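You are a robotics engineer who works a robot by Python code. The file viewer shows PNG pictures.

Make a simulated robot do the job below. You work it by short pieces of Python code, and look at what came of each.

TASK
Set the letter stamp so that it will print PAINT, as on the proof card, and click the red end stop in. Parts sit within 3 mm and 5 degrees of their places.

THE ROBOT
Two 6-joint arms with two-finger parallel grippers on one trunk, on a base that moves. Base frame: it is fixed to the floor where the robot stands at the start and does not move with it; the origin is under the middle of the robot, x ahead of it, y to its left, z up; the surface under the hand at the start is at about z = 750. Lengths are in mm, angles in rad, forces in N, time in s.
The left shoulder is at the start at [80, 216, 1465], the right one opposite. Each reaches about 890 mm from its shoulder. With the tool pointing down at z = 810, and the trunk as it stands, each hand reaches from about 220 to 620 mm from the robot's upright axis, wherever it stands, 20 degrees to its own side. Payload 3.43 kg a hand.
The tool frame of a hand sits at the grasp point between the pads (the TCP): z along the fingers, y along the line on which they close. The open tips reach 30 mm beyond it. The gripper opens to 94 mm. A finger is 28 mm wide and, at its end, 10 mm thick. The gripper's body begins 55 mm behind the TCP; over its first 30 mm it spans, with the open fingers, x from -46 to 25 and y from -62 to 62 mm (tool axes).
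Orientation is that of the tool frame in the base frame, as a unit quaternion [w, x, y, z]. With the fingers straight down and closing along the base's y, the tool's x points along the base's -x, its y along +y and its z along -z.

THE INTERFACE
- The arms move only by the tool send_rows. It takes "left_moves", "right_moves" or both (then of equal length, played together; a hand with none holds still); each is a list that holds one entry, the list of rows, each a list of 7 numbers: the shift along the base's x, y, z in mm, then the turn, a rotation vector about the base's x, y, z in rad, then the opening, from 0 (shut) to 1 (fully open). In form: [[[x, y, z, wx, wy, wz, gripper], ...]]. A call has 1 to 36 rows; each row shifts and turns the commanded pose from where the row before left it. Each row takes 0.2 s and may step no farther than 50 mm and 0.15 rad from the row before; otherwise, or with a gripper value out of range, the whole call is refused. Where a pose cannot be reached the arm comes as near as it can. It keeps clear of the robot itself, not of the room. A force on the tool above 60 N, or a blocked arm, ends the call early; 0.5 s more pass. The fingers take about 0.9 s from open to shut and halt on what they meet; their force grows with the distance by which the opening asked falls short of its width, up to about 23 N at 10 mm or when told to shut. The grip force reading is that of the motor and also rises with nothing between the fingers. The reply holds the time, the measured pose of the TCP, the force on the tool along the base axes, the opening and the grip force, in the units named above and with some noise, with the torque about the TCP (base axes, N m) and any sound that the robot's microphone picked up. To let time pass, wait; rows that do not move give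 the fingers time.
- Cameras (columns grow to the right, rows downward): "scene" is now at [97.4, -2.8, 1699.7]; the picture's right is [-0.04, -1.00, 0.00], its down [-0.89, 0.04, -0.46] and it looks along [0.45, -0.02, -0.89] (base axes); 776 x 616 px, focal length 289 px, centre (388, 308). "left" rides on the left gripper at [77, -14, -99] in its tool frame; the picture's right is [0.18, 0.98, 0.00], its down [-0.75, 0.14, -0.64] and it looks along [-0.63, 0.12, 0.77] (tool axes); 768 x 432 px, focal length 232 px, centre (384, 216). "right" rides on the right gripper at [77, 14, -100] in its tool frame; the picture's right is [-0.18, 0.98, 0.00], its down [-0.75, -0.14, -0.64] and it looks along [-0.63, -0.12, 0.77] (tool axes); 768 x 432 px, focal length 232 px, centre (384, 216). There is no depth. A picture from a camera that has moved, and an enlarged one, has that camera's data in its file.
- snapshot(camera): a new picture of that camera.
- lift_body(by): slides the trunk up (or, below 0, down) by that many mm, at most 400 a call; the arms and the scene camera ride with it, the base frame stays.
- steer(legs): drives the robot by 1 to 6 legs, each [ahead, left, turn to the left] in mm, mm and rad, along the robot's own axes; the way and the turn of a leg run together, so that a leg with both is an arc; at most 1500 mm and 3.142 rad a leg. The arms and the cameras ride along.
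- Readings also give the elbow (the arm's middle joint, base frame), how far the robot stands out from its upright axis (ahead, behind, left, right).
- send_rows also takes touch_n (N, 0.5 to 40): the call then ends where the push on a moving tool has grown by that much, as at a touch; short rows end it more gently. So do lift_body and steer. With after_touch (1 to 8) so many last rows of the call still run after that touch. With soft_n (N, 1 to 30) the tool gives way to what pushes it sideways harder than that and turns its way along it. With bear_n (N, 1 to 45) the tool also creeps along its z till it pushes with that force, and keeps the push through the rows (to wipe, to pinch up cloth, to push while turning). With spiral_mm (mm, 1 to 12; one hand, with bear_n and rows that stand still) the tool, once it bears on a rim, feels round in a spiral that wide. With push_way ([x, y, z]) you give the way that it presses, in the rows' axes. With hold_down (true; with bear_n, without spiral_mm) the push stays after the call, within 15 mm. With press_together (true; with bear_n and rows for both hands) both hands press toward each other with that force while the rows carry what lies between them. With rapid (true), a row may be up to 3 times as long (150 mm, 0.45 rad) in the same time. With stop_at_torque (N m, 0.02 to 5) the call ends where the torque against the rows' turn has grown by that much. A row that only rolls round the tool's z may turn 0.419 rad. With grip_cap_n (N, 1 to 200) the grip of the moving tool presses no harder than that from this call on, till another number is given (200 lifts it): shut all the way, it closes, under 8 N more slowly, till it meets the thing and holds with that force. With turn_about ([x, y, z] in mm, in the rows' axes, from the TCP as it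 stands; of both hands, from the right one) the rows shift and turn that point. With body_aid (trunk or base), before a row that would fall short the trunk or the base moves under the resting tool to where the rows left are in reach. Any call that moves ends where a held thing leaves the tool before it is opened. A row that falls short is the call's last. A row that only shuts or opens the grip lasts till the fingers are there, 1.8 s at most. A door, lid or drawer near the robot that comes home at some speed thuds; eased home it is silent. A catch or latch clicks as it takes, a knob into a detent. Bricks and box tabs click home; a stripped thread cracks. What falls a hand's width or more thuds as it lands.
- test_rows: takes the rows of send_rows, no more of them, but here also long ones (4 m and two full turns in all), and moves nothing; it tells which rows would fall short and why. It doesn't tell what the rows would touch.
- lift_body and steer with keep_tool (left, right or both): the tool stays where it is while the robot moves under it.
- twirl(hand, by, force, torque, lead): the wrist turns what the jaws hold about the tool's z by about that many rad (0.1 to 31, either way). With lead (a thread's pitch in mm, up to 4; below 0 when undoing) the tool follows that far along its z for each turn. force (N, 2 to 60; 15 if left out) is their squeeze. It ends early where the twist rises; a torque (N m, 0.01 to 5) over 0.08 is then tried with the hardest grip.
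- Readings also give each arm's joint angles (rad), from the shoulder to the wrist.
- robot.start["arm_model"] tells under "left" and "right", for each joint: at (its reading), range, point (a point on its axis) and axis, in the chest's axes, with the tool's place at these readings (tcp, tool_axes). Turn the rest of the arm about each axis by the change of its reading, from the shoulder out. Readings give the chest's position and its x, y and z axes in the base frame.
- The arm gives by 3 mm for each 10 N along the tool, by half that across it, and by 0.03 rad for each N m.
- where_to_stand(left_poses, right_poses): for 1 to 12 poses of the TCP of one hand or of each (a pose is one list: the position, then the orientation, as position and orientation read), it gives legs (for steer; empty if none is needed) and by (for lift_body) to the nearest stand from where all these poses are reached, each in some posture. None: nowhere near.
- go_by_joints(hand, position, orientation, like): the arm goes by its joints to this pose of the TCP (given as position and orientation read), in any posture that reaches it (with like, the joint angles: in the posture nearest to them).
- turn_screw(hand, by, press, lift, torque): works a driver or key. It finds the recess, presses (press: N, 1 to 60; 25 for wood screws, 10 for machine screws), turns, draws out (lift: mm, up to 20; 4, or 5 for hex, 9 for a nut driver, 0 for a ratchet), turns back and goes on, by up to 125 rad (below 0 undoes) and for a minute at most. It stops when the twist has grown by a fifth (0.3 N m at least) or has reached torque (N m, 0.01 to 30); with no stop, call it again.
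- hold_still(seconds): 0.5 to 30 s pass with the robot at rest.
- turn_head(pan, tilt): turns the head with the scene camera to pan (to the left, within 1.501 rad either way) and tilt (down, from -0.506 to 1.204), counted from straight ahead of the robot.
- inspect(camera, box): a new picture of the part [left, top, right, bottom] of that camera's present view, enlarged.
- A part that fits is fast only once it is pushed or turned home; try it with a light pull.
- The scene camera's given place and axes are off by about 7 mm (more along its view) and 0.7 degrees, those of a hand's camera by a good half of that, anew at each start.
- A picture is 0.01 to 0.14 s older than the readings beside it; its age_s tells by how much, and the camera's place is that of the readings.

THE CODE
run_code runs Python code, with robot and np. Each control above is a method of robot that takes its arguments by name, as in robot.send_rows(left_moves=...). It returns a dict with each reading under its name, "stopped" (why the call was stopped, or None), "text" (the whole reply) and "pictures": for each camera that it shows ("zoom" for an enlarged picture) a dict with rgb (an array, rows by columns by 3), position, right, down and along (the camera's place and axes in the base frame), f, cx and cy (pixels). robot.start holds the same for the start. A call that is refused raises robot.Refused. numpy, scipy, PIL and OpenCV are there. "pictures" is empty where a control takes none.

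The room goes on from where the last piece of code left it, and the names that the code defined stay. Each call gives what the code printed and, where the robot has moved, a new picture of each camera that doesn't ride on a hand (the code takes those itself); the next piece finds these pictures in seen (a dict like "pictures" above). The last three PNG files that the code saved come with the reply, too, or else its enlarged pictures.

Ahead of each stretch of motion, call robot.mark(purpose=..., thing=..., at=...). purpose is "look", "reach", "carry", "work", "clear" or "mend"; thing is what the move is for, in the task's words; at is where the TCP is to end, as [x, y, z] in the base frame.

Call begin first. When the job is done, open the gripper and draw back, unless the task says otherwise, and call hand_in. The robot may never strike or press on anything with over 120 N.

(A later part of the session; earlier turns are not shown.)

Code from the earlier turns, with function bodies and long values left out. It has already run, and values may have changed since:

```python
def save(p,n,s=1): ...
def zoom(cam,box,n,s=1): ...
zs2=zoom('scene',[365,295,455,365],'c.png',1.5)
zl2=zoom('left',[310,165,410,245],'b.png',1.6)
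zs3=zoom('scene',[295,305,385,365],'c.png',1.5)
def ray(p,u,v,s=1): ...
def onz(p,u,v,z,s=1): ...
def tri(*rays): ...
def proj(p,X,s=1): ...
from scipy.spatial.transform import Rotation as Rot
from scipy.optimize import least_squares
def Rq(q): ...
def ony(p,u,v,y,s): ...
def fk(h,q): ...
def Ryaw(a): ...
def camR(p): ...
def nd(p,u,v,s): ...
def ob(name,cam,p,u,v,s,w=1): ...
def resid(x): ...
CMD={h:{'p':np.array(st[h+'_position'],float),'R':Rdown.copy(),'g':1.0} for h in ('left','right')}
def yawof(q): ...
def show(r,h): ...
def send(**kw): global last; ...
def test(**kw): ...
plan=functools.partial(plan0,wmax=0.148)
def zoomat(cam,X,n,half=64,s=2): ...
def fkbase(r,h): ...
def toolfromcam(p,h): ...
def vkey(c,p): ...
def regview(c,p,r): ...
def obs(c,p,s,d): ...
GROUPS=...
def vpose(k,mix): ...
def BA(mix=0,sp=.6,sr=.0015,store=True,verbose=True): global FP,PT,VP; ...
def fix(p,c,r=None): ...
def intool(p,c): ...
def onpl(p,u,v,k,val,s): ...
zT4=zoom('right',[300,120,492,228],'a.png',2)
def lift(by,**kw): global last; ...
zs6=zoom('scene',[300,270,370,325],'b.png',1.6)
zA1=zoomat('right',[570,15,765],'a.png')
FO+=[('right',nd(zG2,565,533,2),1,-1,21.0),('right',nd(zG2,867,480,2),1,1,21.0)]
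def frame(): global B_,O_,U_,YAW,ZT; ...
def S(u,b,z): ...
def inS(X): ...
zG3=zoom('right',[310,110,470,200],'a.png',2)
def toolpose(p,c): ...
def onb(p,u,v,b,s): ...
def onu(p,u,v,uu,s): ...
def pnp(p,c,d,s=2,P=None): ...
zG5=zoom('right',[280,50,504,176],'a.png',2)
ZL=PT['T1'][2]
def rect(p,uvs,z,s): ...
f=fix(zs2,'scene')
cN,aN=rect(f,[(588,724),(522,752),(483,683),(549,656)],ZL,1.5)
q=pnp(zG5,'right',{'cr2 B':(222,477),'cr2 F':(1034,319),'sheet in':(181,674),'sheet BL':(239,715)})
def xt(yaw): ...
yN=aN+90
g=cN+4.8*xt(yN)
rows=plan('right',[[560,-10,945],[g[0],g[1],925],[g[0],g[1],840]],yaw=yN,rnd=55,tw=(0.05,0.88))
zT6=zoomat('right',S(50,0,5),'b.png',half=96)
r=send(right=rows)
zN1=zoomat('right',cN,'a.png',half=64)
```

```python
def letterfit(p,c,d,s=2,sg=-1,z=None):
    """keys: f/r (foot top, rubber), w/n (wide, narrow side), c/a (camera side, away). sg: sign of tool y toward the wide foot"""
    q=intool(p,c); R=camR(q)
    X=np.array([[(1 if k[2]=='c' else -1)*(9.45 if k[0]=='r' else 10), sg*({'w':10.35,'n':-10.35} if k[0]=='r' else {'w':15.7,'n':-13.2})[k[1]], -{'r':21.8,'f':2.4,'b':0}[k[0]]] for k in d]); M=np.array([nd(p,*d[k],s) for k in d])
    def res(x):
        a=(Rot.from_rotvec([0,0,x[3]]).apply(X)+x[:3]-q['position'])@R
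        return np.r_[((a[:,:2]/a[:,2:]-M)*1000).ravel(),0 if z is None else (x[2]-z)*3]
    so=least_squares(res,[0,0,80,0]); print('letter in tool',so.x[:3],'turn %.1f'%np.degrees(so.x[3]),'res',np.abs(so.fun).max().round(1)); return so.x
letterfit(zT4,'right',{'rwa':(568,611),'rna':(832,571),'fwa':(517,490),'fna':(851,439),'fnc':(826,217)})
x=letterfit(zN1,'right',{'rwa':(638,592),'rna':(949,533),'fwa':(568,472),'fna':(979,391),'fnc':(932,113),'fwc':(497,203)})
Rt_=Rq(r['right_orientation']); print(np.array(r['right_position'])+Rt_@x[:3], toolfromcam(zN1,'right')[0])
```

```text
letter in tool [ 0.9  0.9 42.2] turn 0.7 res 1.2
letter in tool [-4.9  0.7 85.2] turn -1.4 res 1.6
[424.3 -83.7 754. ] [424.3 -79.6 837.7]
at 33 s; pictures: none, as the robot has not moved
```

```python
def grasp(h,x,xo,zb=38.5,v=14,close=True):
    c=CMD[h]; yaw=c['yaw']-np.degrees(x[3]); ctr=c['p']+c['R']@np.array([x[0],x[1],0]); tg=ctr-xo*xt(yaw); dz=x[2]-zb
    rows=plan(h,[tg-[0,0,dz*.4],tg-[0,0,dz]],yaw=yaw,v=v,tw=(0,.6))
    if close: rows+=[[0,0,0,0,0,0,0.0]]
    t=robot.test_rows(**{h+'_moves':[rows]})['text']
    if 'every row' not in t: print(t); return
    return send(**{h:rows})
r=grasp('right',x,-4.8)
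zN2=zoom('right',[310,130,470,220],'a.png',2); regview('right',zN2,r)
```

```text
right t 34.5 pos [424.5 -80.8 794.1] cmd [424.2 -80.6 793.3] yaw -65.5 lean [-0.1 -0.1] F [0.6, 0.4, -0.4] w 21.1 gf 22.7 chest [0.3, 0.1, 1402.9] stopped None
  > right joints allow a turn about the tool's z of: [1.396, -4.538]
at 35 s; pictures: scene, a.png
```

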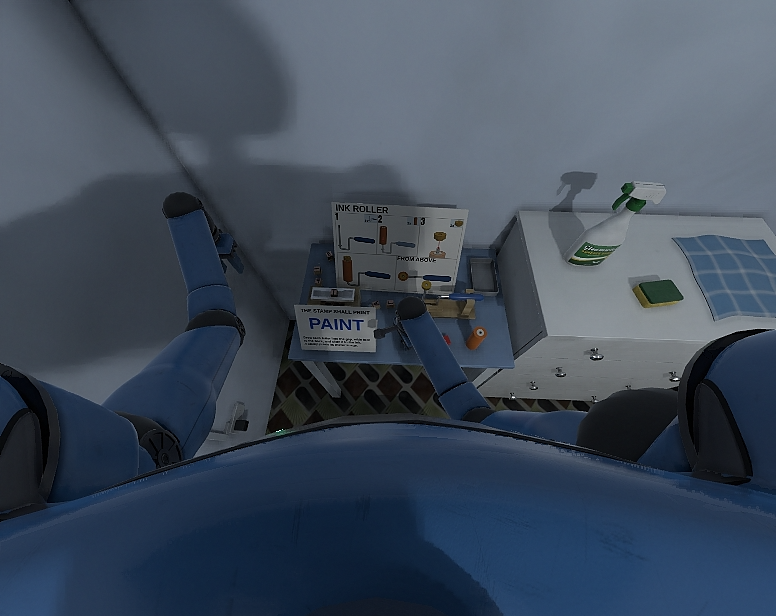

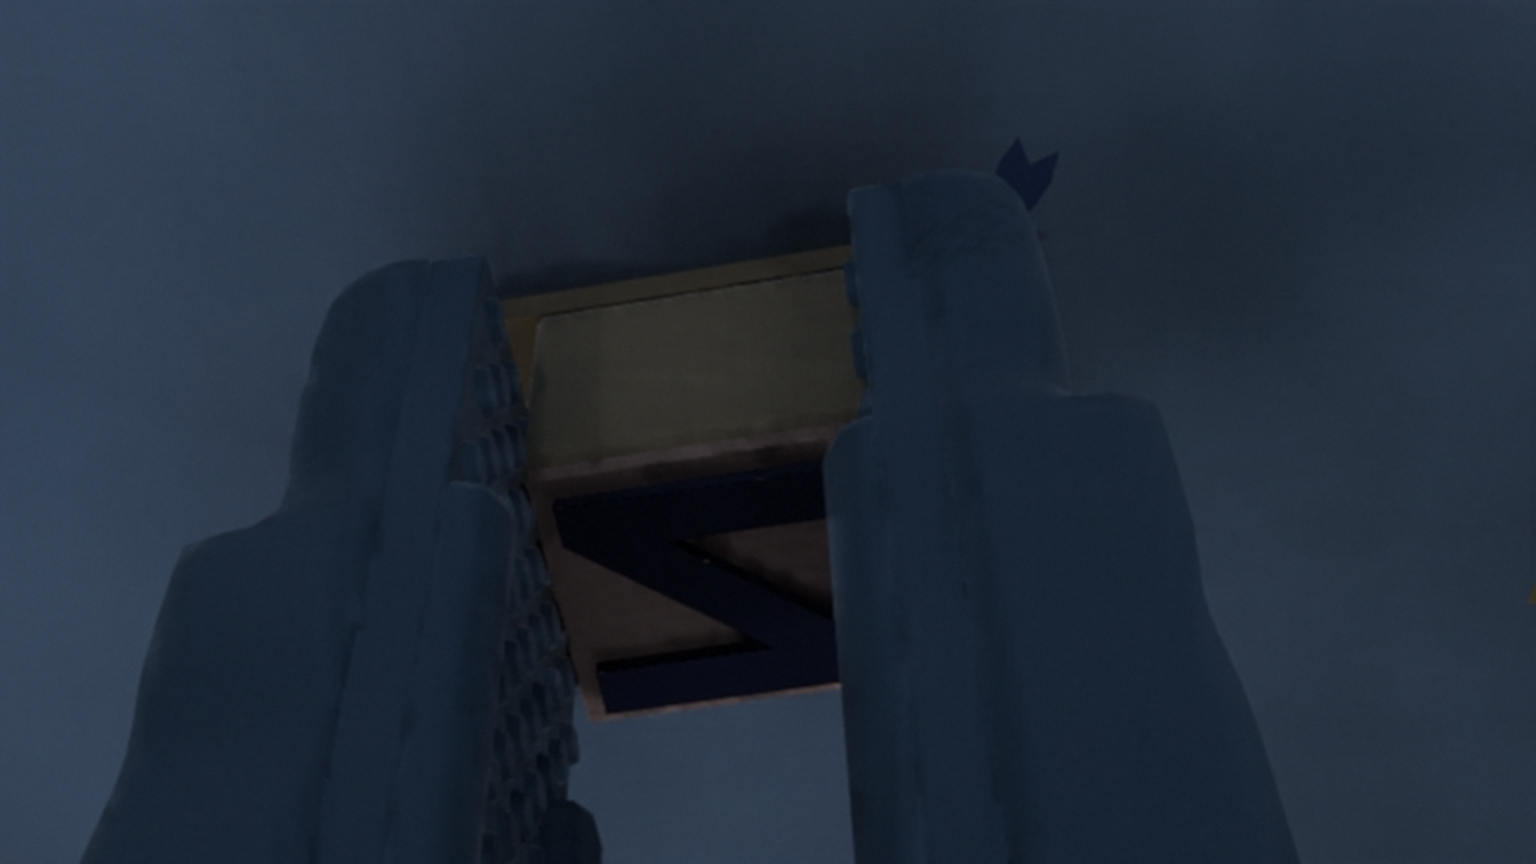

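```python
f=intool(zN2,'right')
for zb in (38,40): print(onpl(f,505,300,2,zb,2),onpl(f,848,245,2,zb,2),onpl(f,590,721,2,zb-21.8,2),onpl(f,539,318,2,zb-2.4,2))
f=intool(zG3,'right'); print('T',onpl(f,516,446,2,36,2),onpl(f,582,858,2,16.6,2))
CMD['right']['p']=np.array([424.6,-80.5,793.2])
tg=S(11,-1.7,43+75)
robot.mark(purpose='carry',thing='letter N',at=S(11,-1.7,34.5).tolist())
rows=plan('right',[[424.6,-80.5,928],[560,-15,950],tg],yaw=85.2,rnd=55,tw=(0.2,1)); print(len(rows)); test(right=rows)
r=send(right=rows)
zN3=zoomat('right',S(20,0,5),'b.png',half=96); regview('right',zN3,r)
r=lift(-75)
zN4=zoom('right',[310,110,470,200],'a.png',2); regview('right',zN4,r)
```

```text
[  6.9 -12.3  38. ] [ 6.6 10.6 38. ] [-12.2  -9.9  16.2] [ 6.4 -9.9 35.6]
[  5.9 -12.7  40. ] [ 5.6 10.6 40. ] [-13.7 -10.3  18.2] [  5.4 -10.3  37.6]
T [ 10.9 -10.4  36. ] [-8.2 -9.5 16.6]
31
every row is in reach
right t 41.0 pos [577.1 100.  947.2] cmd [577.6  98.5 947.6] yaw 85.4 lean [-0.  -0.2] F [0.0, -0.6, 0.5] w 21.1 gf 22.6 chest [0.5, 0.3, 1402.9] stopped None
  > right joints allow a turn about the tool's z of: [3.84, -2.094]
left t 42.4 pos [609.2 432.3 896.8] cmd [610. 430. 895.] yaw -0.1 lean [-0.2  0. ] F [0.3, 0.3, 1.0] w 39.0 gf 0.0 chest [0.1, 0.1, 1326.9] stopped None
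right t 42.4 pos [576.5  99.5 872.5] cmd [577.6  98.5 872.6] yaw 85.4 lean [ 0.2 -0. ] F [1.3, 0.2, 0.7] w 21.1 gf 23.0 chest [0.1, 0.1, 1326.9] stopped None
at 42 s; pictures: scene, b.png, a.png
```

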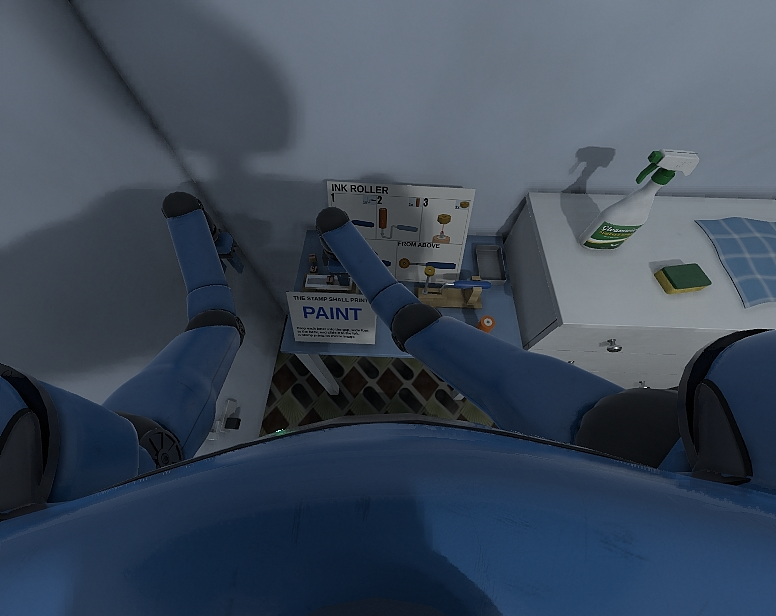

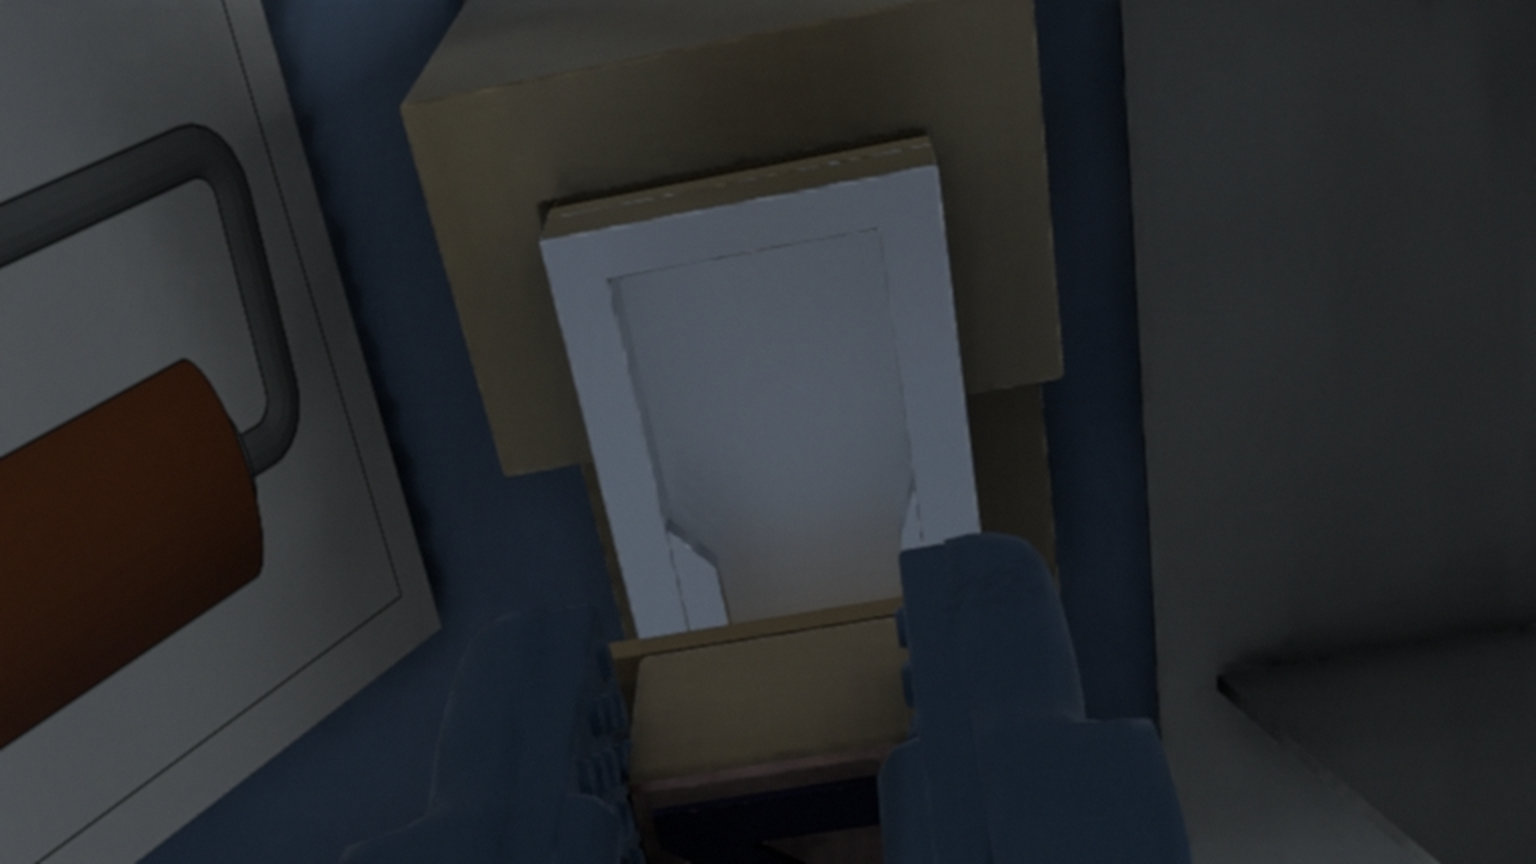

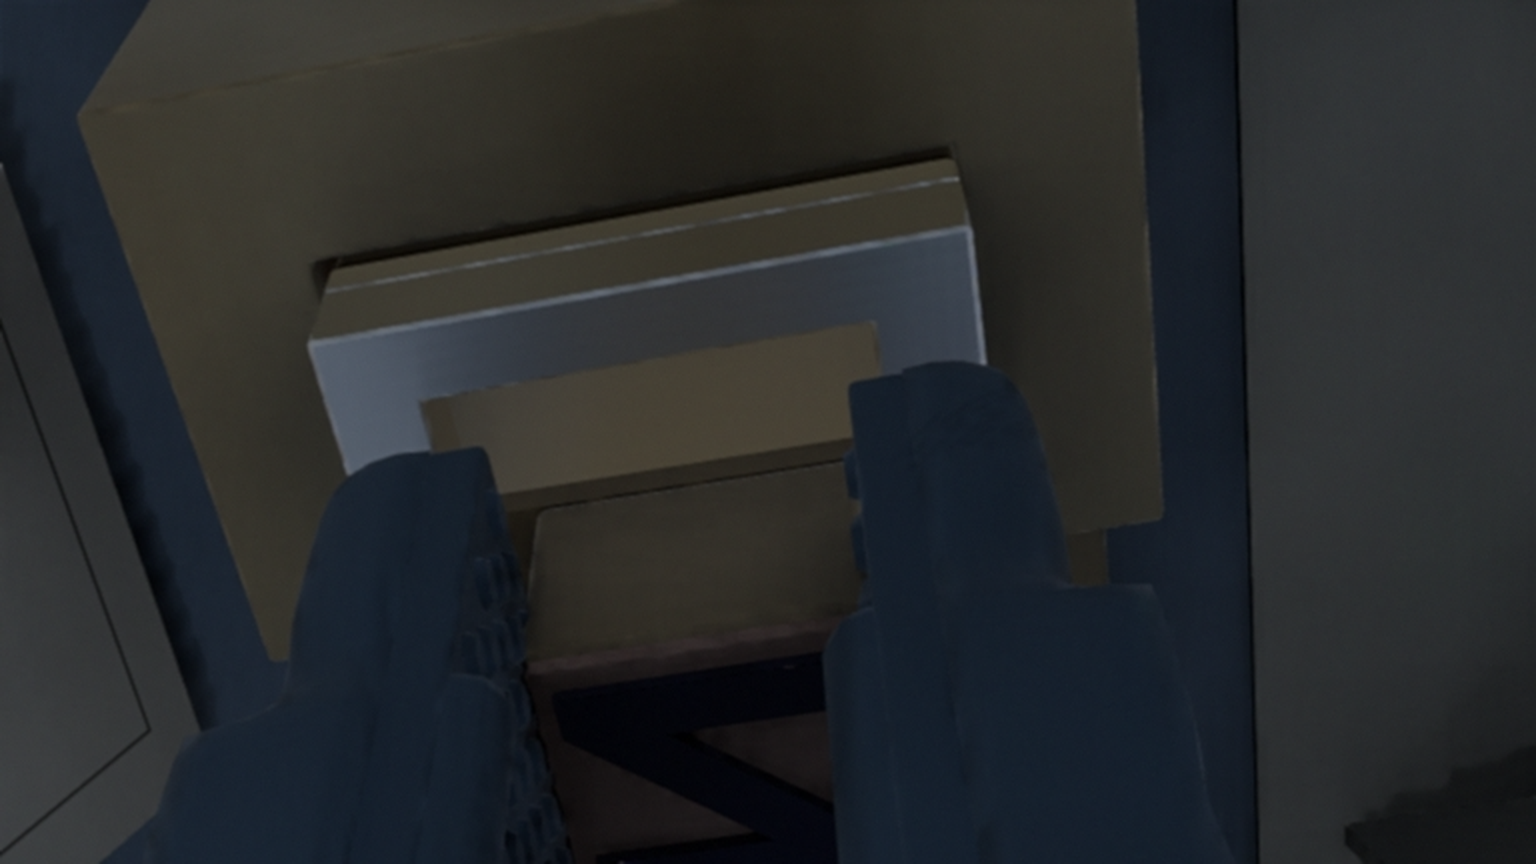

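```python
def gapfit(p,c,cr,stp):
    q=pnp(p,c,cr); X=np.array([inS(onz(q,*uv,ZT,2)) for uv in stp]); print(X.round(1).tolist())
    off=np.array([X[:,0].mean()+2.6,X[:,1].mean()+0.12,0]); rel=inS(q['tcp'])-off; print('stamp shift',off,'tcp rel',rel,'yaw %.1f'%np.degrees(np.arctan2(-q['Rt'][1,0],-q['Rt'][0,0]))); return q,off,rel
q,off,rel=gapfit(zN4,'right',{'cradle BR':(78,116),'cr2 B':(270,662),'cr2 F':(1164,519),'sheet in':(149,730)},[(308,342),(971,227),(421,402),(875,321)])
d=(-1.25-rel[1])*B_+(11.5-rel[0])*U_; print(d)
assert np.linalg.norm(d)<3
rows=[[d[0],d[1],-1.5,0,0,0,0],[0,0,-1.5,0,0,0,0]]+[[0,0,-1,0,0,0,0]]*10
r=send(right=rows,touch_n=4); print(inS(r['right_position']))
zN5=zoom('right',[310,110,470,200],'a.png',2); regview('right',zN5,r)
```

```text
pnp tcp [576.9  99.6 873.2] S [12.1 -2.5 43.6] res 0.9
[[-4.8, 21.2, 0.0], [-4.6, -22.6, 0.0], [0.6, 15.0, 0.0], [0.4, -15.7, 0.0]]
stamp shift [ 0.5 -0.4  0. ] tcp rel [11.6 -2.1 43.6] yaw 85.4
[ 0.8 -0.1  0. ]
right t 44.7 pos [577.5  98.9 864.7] cmd [578.4  98.4 859.6] yaw 85.4 lean [ 0.1 -0.1] F [-0.2, -0.3, 0.6] w 21.1 gf 23.1 chest [-0.2, 0.1, 1326.8] stopped stopped in row 9 (right hand): the force on the tool changed by as much as was asked; the commanded pose now lies on the row's line, as far along as the tool got
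  > right joints allow a turn about the tool's z of: [3.84, -2.094]
  > stopped in row 9 (right hand): the force on the tool changed by as much as was asked; the commanded pose now lies on the row's line, as far along as the tool got
[11.4 -1.8 35.1]
at 45 s; pictures: scene, a.png
```

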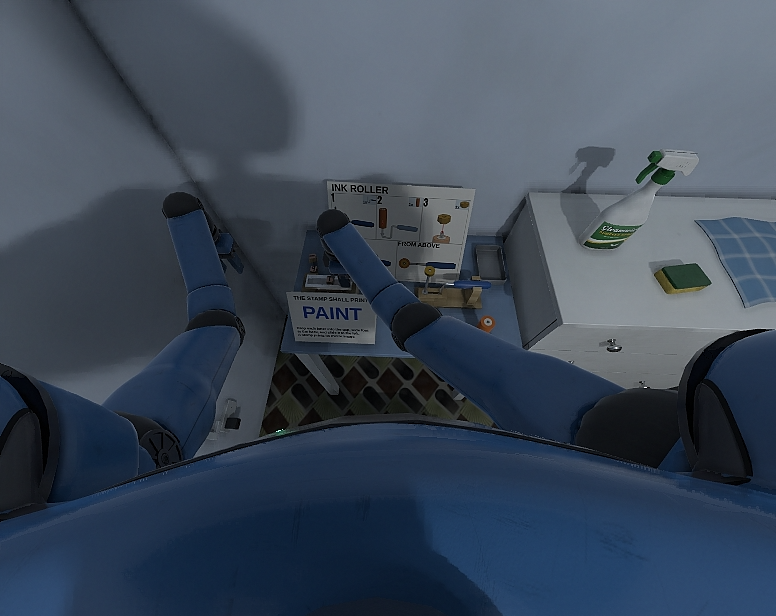

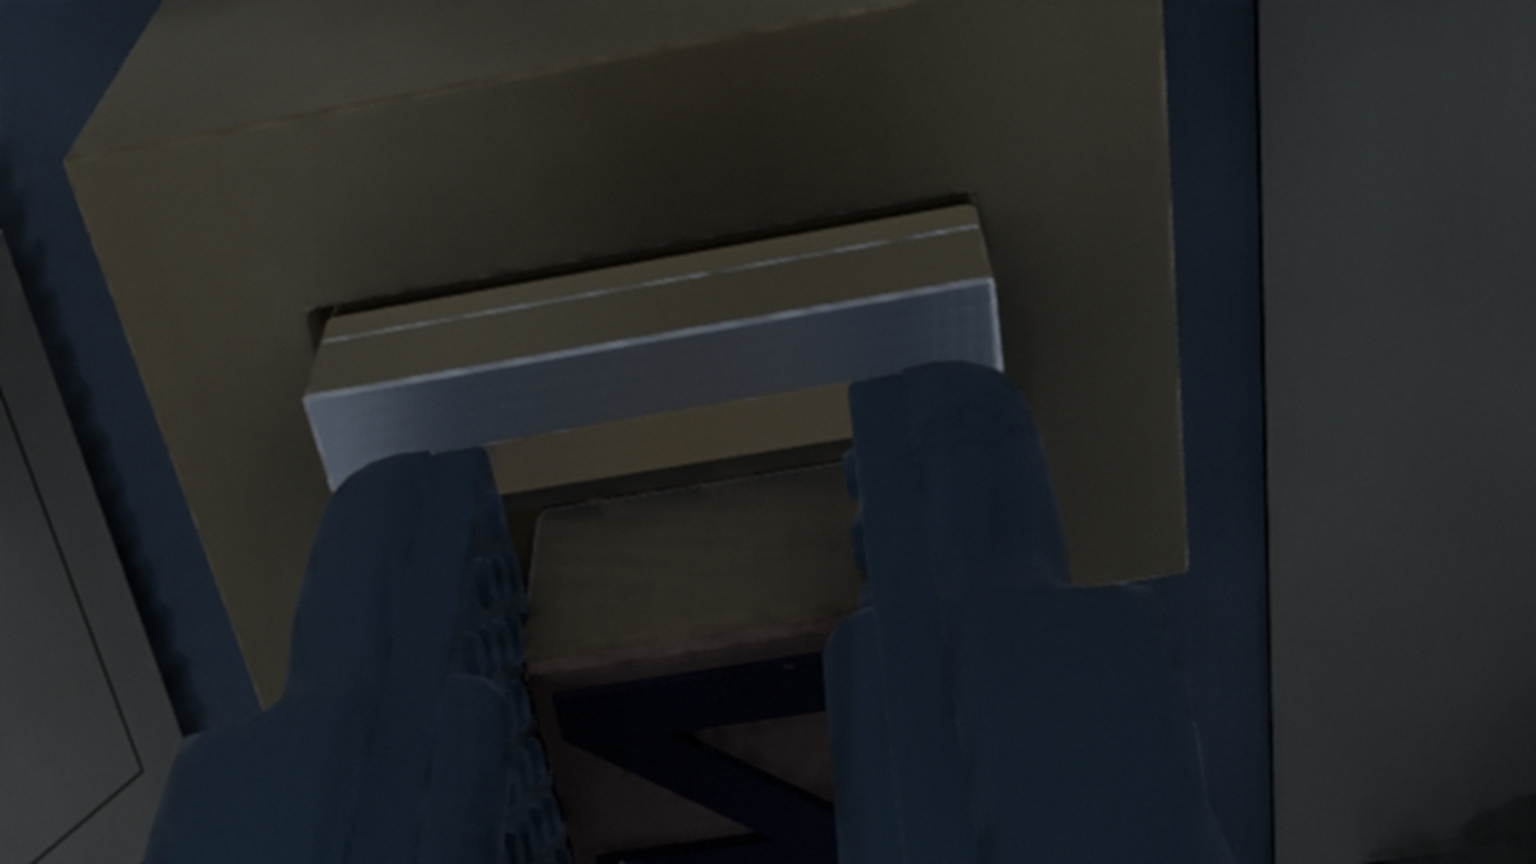

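```python
q=pnp(zN5,'right',{'cradle BR':(64,162),'cr2 F':(1189,571),'sheet in':(142,770)})
CMD['right']['p']=q['tcp'].copy(); zz=inS(q['tcp'])[2]
tg=S(60,-1.5,zz+0.3)
robot.mark(purpose='work',thing='letter N',at=tg.tolist())
rows=plan('right',[S(16,-1.6,zz+0.3),tg],n=15); test(right=rows)
r=send(right=rows,touch_n=7); print(inS(r['right_position']))
zN6=zoom('right',[250,90,570,270],'a.png',2); regview('right',zN6,r)
zs8=zoomat('scene',S(70,0,5),'b.png',half=30,s=1.5)
```

```text
pnp tcp [577.5  99.2 865.8] S [11.7 -1.8 36.2] res 1.4
every row is in reach
right t 48.0 pos [582.5 147.8 865. ] cmd [581.7 147.3 866.1] yaw 85.4 lean [ 0.1 -0.1] F [0.7, -0.1, 0.9] w 21.1 gf 23.2 chest [-0.2, -0.0, 1326.9] stopped None
  > right joints allow a turn about the tool's z of: [3.84, -2.094]
[60.5 -0.8 35.4]
at 48 s; pictures: scene, a.png, b.png
```

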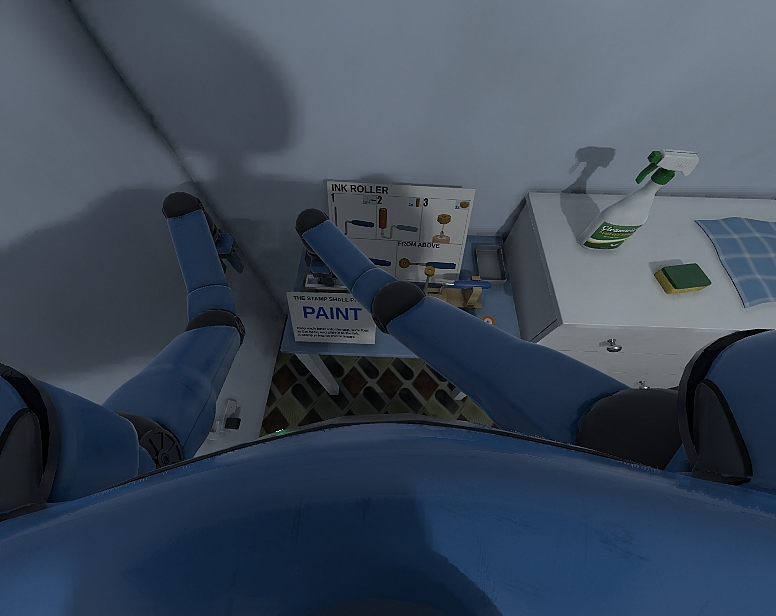

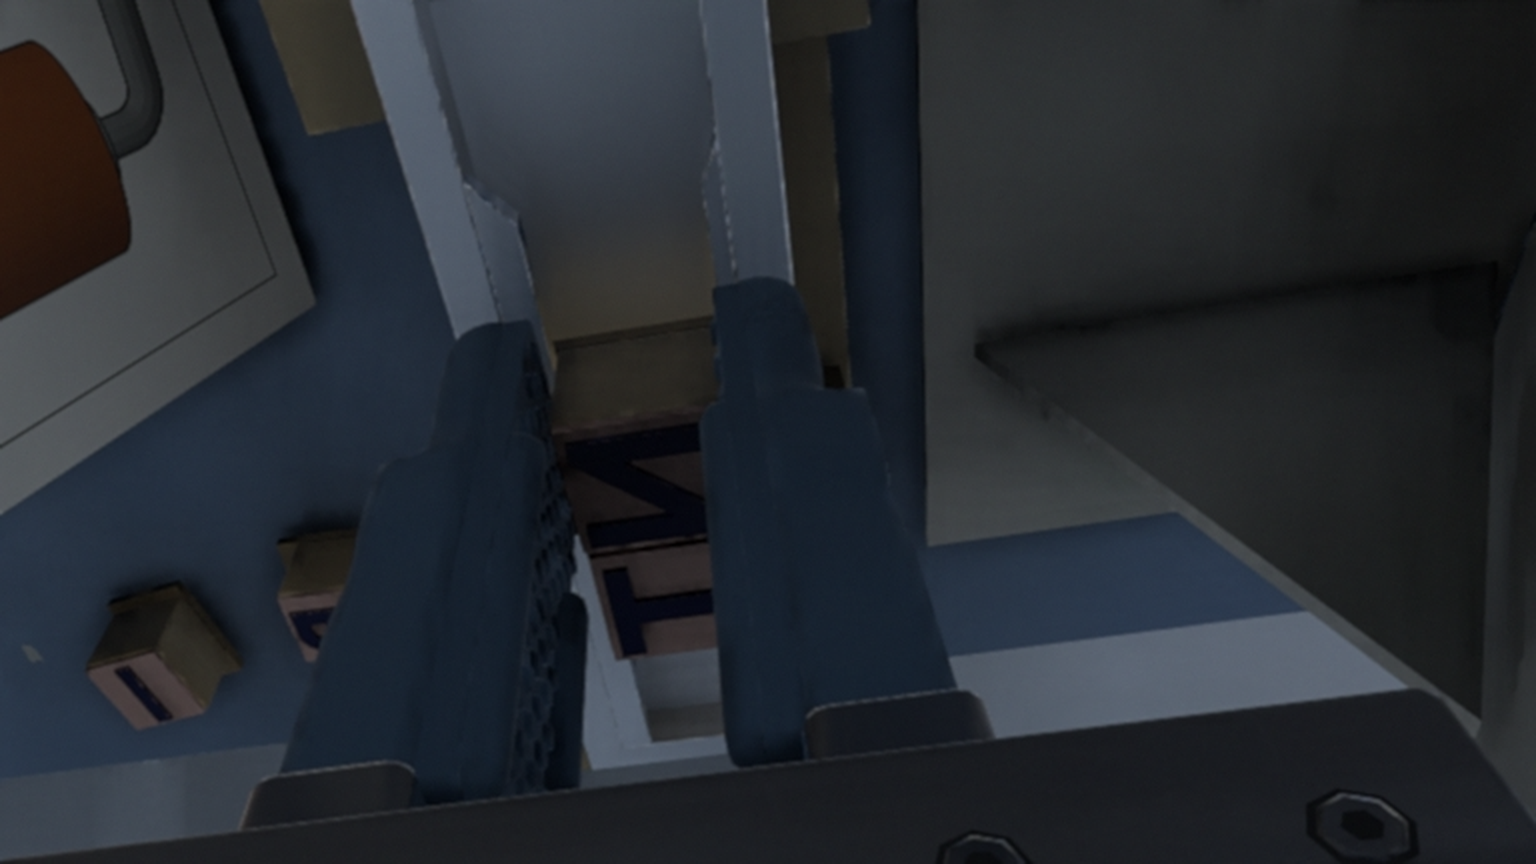

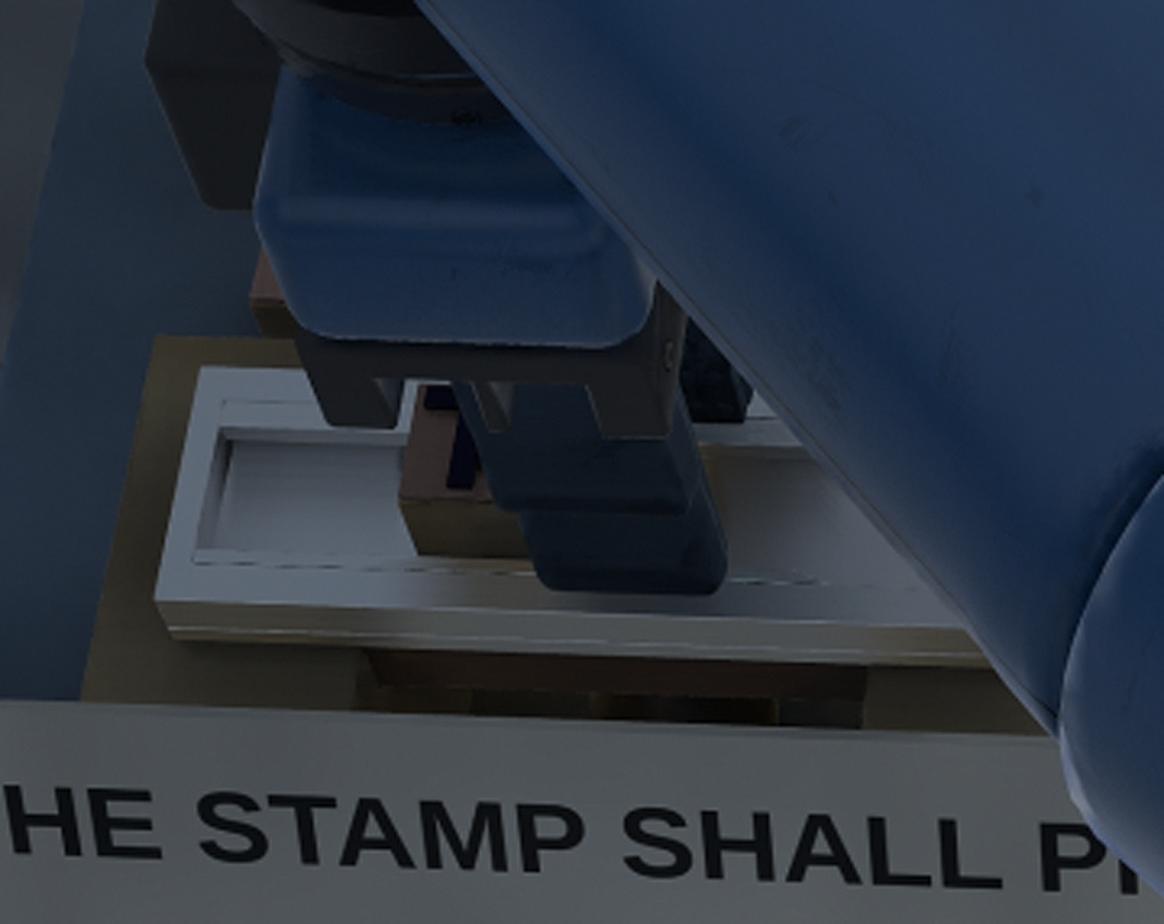

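```python
zl5=zoomat('left',[697,222,765],'a.png',half=88); regview('left',zl5,last)
zl6=zoom('left',[290,125,482,233],'b.png',2)
zl7=zoom('left',[0,0,224,126],'c.png',2)
```

```text
at 48 s; pictures: a.png, b.png, c.png
```

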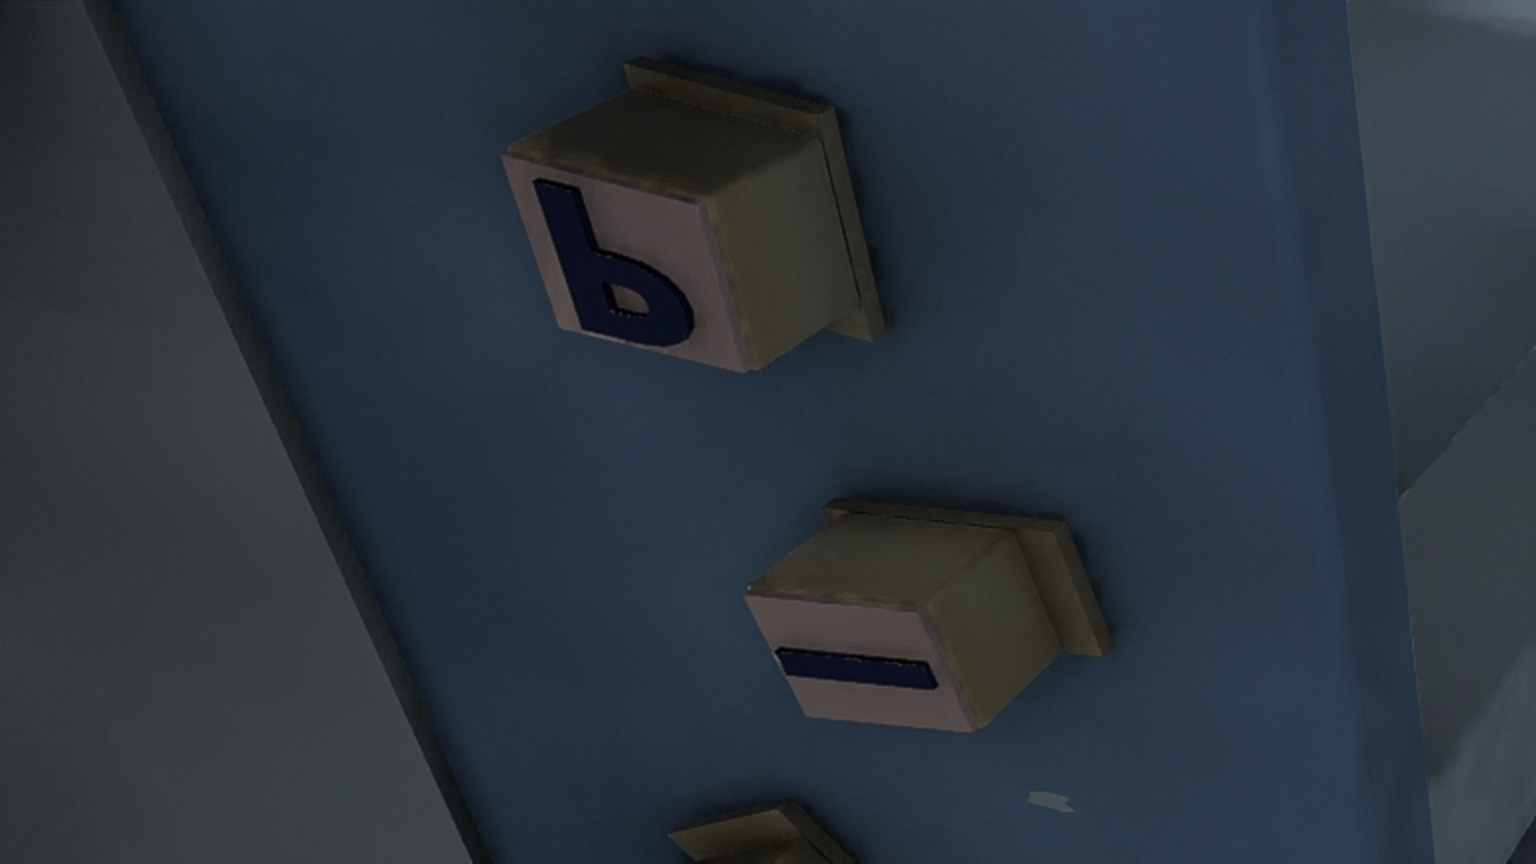

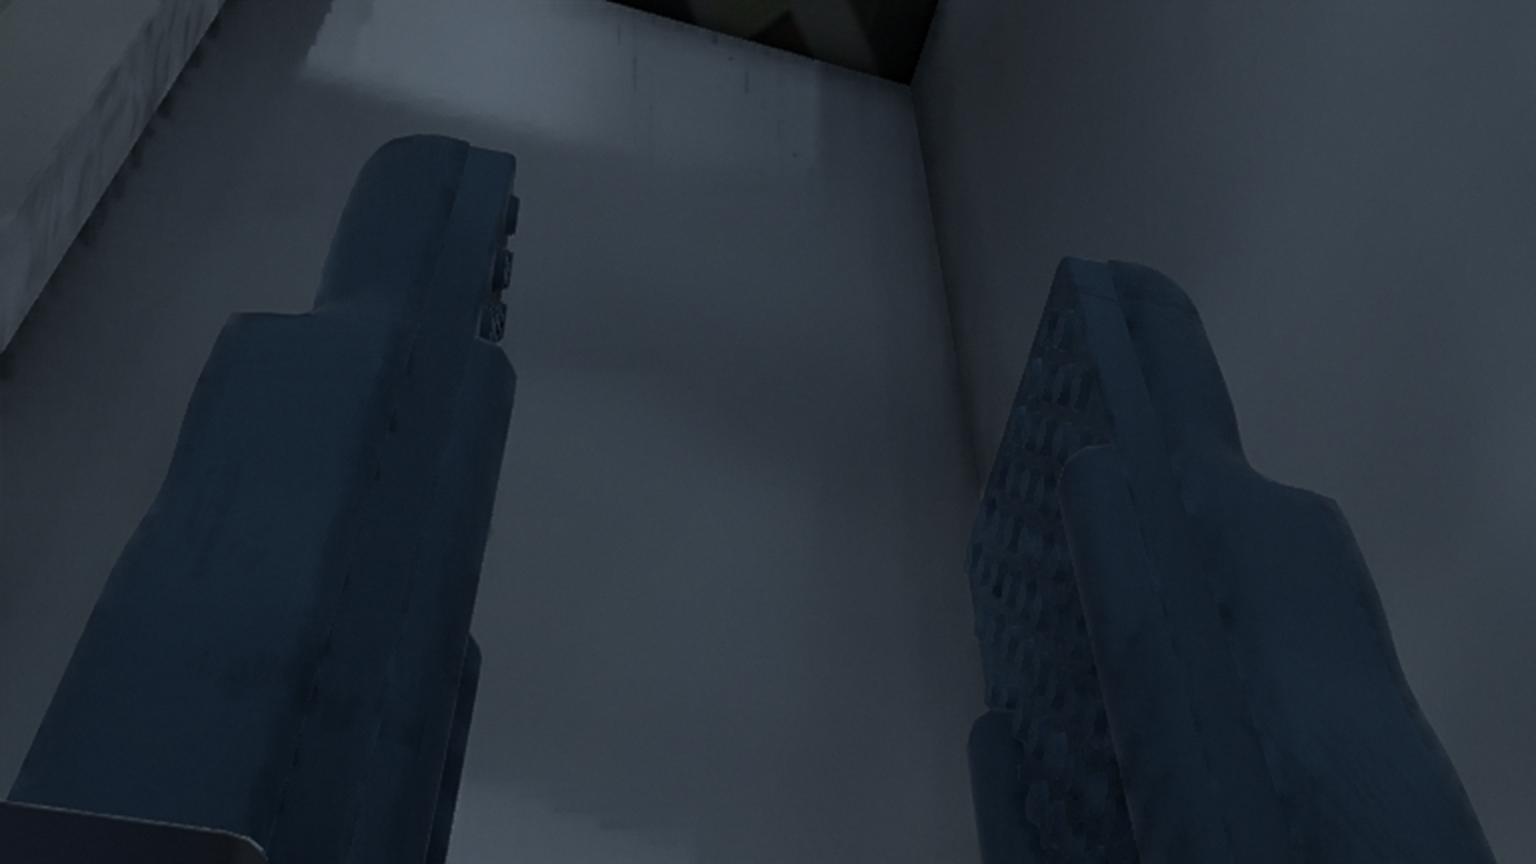

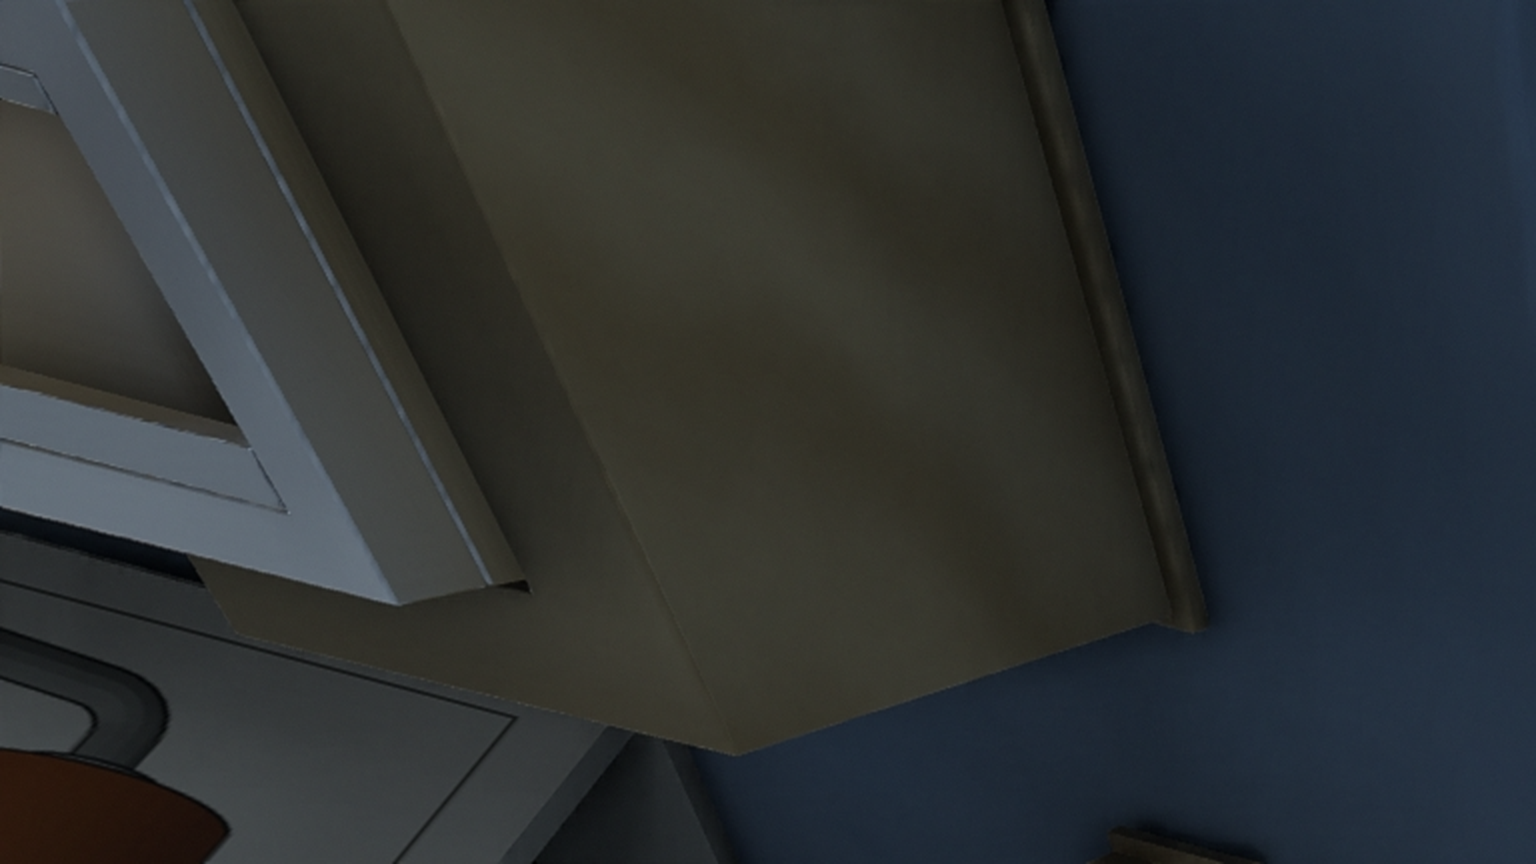

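```python
obs('left',zl5,2,{'P top BL':(745,374),'P top BR':(559,328),'P top FL':(699,206),'P top FR':(501,156),'I top':(972,732),'I2':(916,610),'I3':(745,596),'I4':(806,716),'I foot':(1052,533)})
obs('left',zl2,1.6,{'I2':(656,370),'I3':(558,365),'I4':(555,432)})
obs('scene',zs6,1.6,{'I top':(309,108),'I4':(407,103)})
obs('left',zl7,2,{'cradle BL':(738,756),'cr3 B':(234,633),'sheet in':(517,718)})
obs('right',zN6,2,{'cr2 B':(308,136),'cr2 F':(871,26),'sheet in':(276,274),'sheet BL':(316,303),'I top':(138,729),'I4':(88,673),'I2':(205,712),'I3':(154,652)})
FO+=[('left',nd(zl6,516,154,2),1,-1,39.0),('left',nd(zl6,1063,256,2),1,1,39.0),('left',nd(zl6,966,560,2),-1,1,39.0)]
GROUPS[1]+=['I2','I3','I4']
Oold=O_.copy(); BA(1); frame(); print(O_-Oold,YAW); ZL=PT['T1'][2]
f=fix(zl5,'left')
cI,aI=rect(f,[(972,732),(916,610),(745,596),(806,716)],ZL,2)
cP,aP=rect(f,[(745,374),(559,328),(501,156),(699,206)],ZL,2)
for uv in [(818,115),(872,340)]: print('P foot',(onz(f,*uv,ZL-19.4,2)-cP)@[np.cos(np.radians(aP)),np.sin(np.radians(aP)),0])
print(PT['sheet TL'],PT['sheet BL'],PT['cradle BL'])
CMD['left']['p']=np.array([609.4,431.4,896.4]); CMD['right']['p']=np.array([582,147.5,865.5])
yI=aI-90; g=cI-4.8*xt(yI)
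CMD['right']['g']=0.38
rr=plan('right',[[582,147.5,925],[595,-40,943]],yaw=180,rnd=35,tw=(0.2,1),n=20)
rl=plan('left',[[680,380,950],[g[0],g[1],965]],yaw=yI,n=20,rnd=60,g=0.38)
test(right=rr,left=rl)
```

```text
mix 1 cost 46.4 finger [13.4 30.1  0.8  0.4]
  scene [  1.2  -2.6 -13.9] [0.54, 0.26, 0.01]
  left [-1.4  3.4  6. ] [-0.23, 0.23, -0.26]
  right [0.  2.  4.9] [-0.34, 0.35, -0.09]
 bad []
[ 0.1  0.4 -0.5] 85.36286231695594
centre [726.2 227.6 772.9] angle 93.9 size 20.8 x 19.0
centre [673.1 220.  772.9] angle -6.5 size 21.0 x 19.1
P foot -14.384437466037264
P foot 15.019167751827002
[ 801.9  137.7 1011.7] [651.1 154.  754.2] [625.1 232.4 817.7]
every row is in reach
at 48 s; pictures: scene
```

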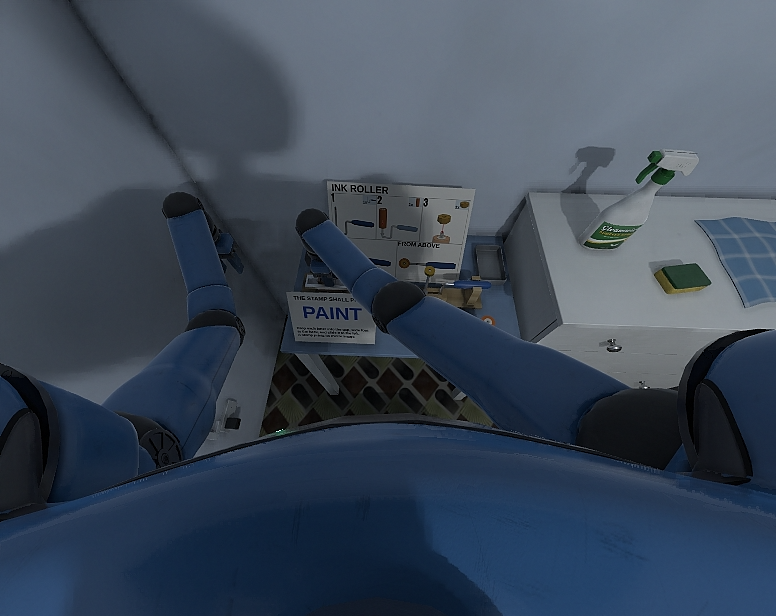

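```python
az=np.arctan2(-45+216,605-79); Rpark=Rot.from_rotvec(np.radians(11)*np.array([np.sin(az),-np.cos(az),0])).as_matrix()@Ryaw(np.radians(175)); print(Rpark[:,2].round(2).tolist())
rr=plan('right',[[582,147.5,935],[605,-45,990]],R=Rpark,rnd=35,tw=(0.2,0.95),n=22)
rl=plan('left',[[680,380,950],[g[0],g[1],990]],yaw=yI,n=22,rnd=60,g=0.38)
t=robot.test_rows(right_moves=[rr],left_moves=[rl])['text']; print(t)
if 'every row' in t:
    robot.mark(purpose='clear',thing='letter N',at=[605,-45,990])
    r=send(right=[[0,0,0,0,0,0,0.38]])
    robot.mark(purpose='reach',thing='letter I',at=[float(g[0]),float(g[1]),792])
    r=send(right=rr,left=rl); CMD['right']['yaw']=175
    print(r['right_elbow'],r['left_elbow'])
    save(robot.snapshot(camera='right')['pictures']['right'],'r.png',1.5); save(robot.snapshot(camera='left')['pictures']['left'],'l.png',1.5)
    zI0=zoomat('left',[700,222,765],'a.png',half=80); regview('left',zI0,r)
```

```text
[0.18, 0.06, -0.98]
every row is in reach
right t 48.7 pos [582.9 148.1 865. ] cmd [582.  147.5 865.5] yaw 85.4 lean [-0.  -0.2] F [-0.6, 0.3, -0.2] w 36.2 gf 0.0 chest [0.1, 0.2, 1326.8] stopped None
  > right joints allow a turn about the tool's z of: [3.84, -2.094]
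left t 53.6 pos [730.4 227.5 989.3] cmd [731.  227.9 990. ] yaw 4.0 lean [-0.   0.2] F [0.8, -0.8, 0.1] w 36.1 gf 0.1 chest [0.0, 0.1, 1326.8] stopped None
  > left joints allow a turn about the tool's z of: [2.967, -2.967]
  > right joints allow a turn about the tool's z of: [5.76, -0.175]
right t 53.6 pos [605.7 -45.2 990. ] cmd [605. -45. 990.] yaw 174.9 lean [10.3  3.3] F [-0.4, 0.2, 0.3] w 36.2 gf 0.1 chest [0.0, 0.1, 1326.8] stopped None
  > left joints allow a turn about the tool's z of: [2.967, -2.967]
  > right joints allow a turn about the tool's z of: [5.76, -0.175]
[299.7, -146.7, 1043.7] [412.1, 224.0, 1177.0]
at 54 s; pictures: scene, r.png, l.png, a.png
```

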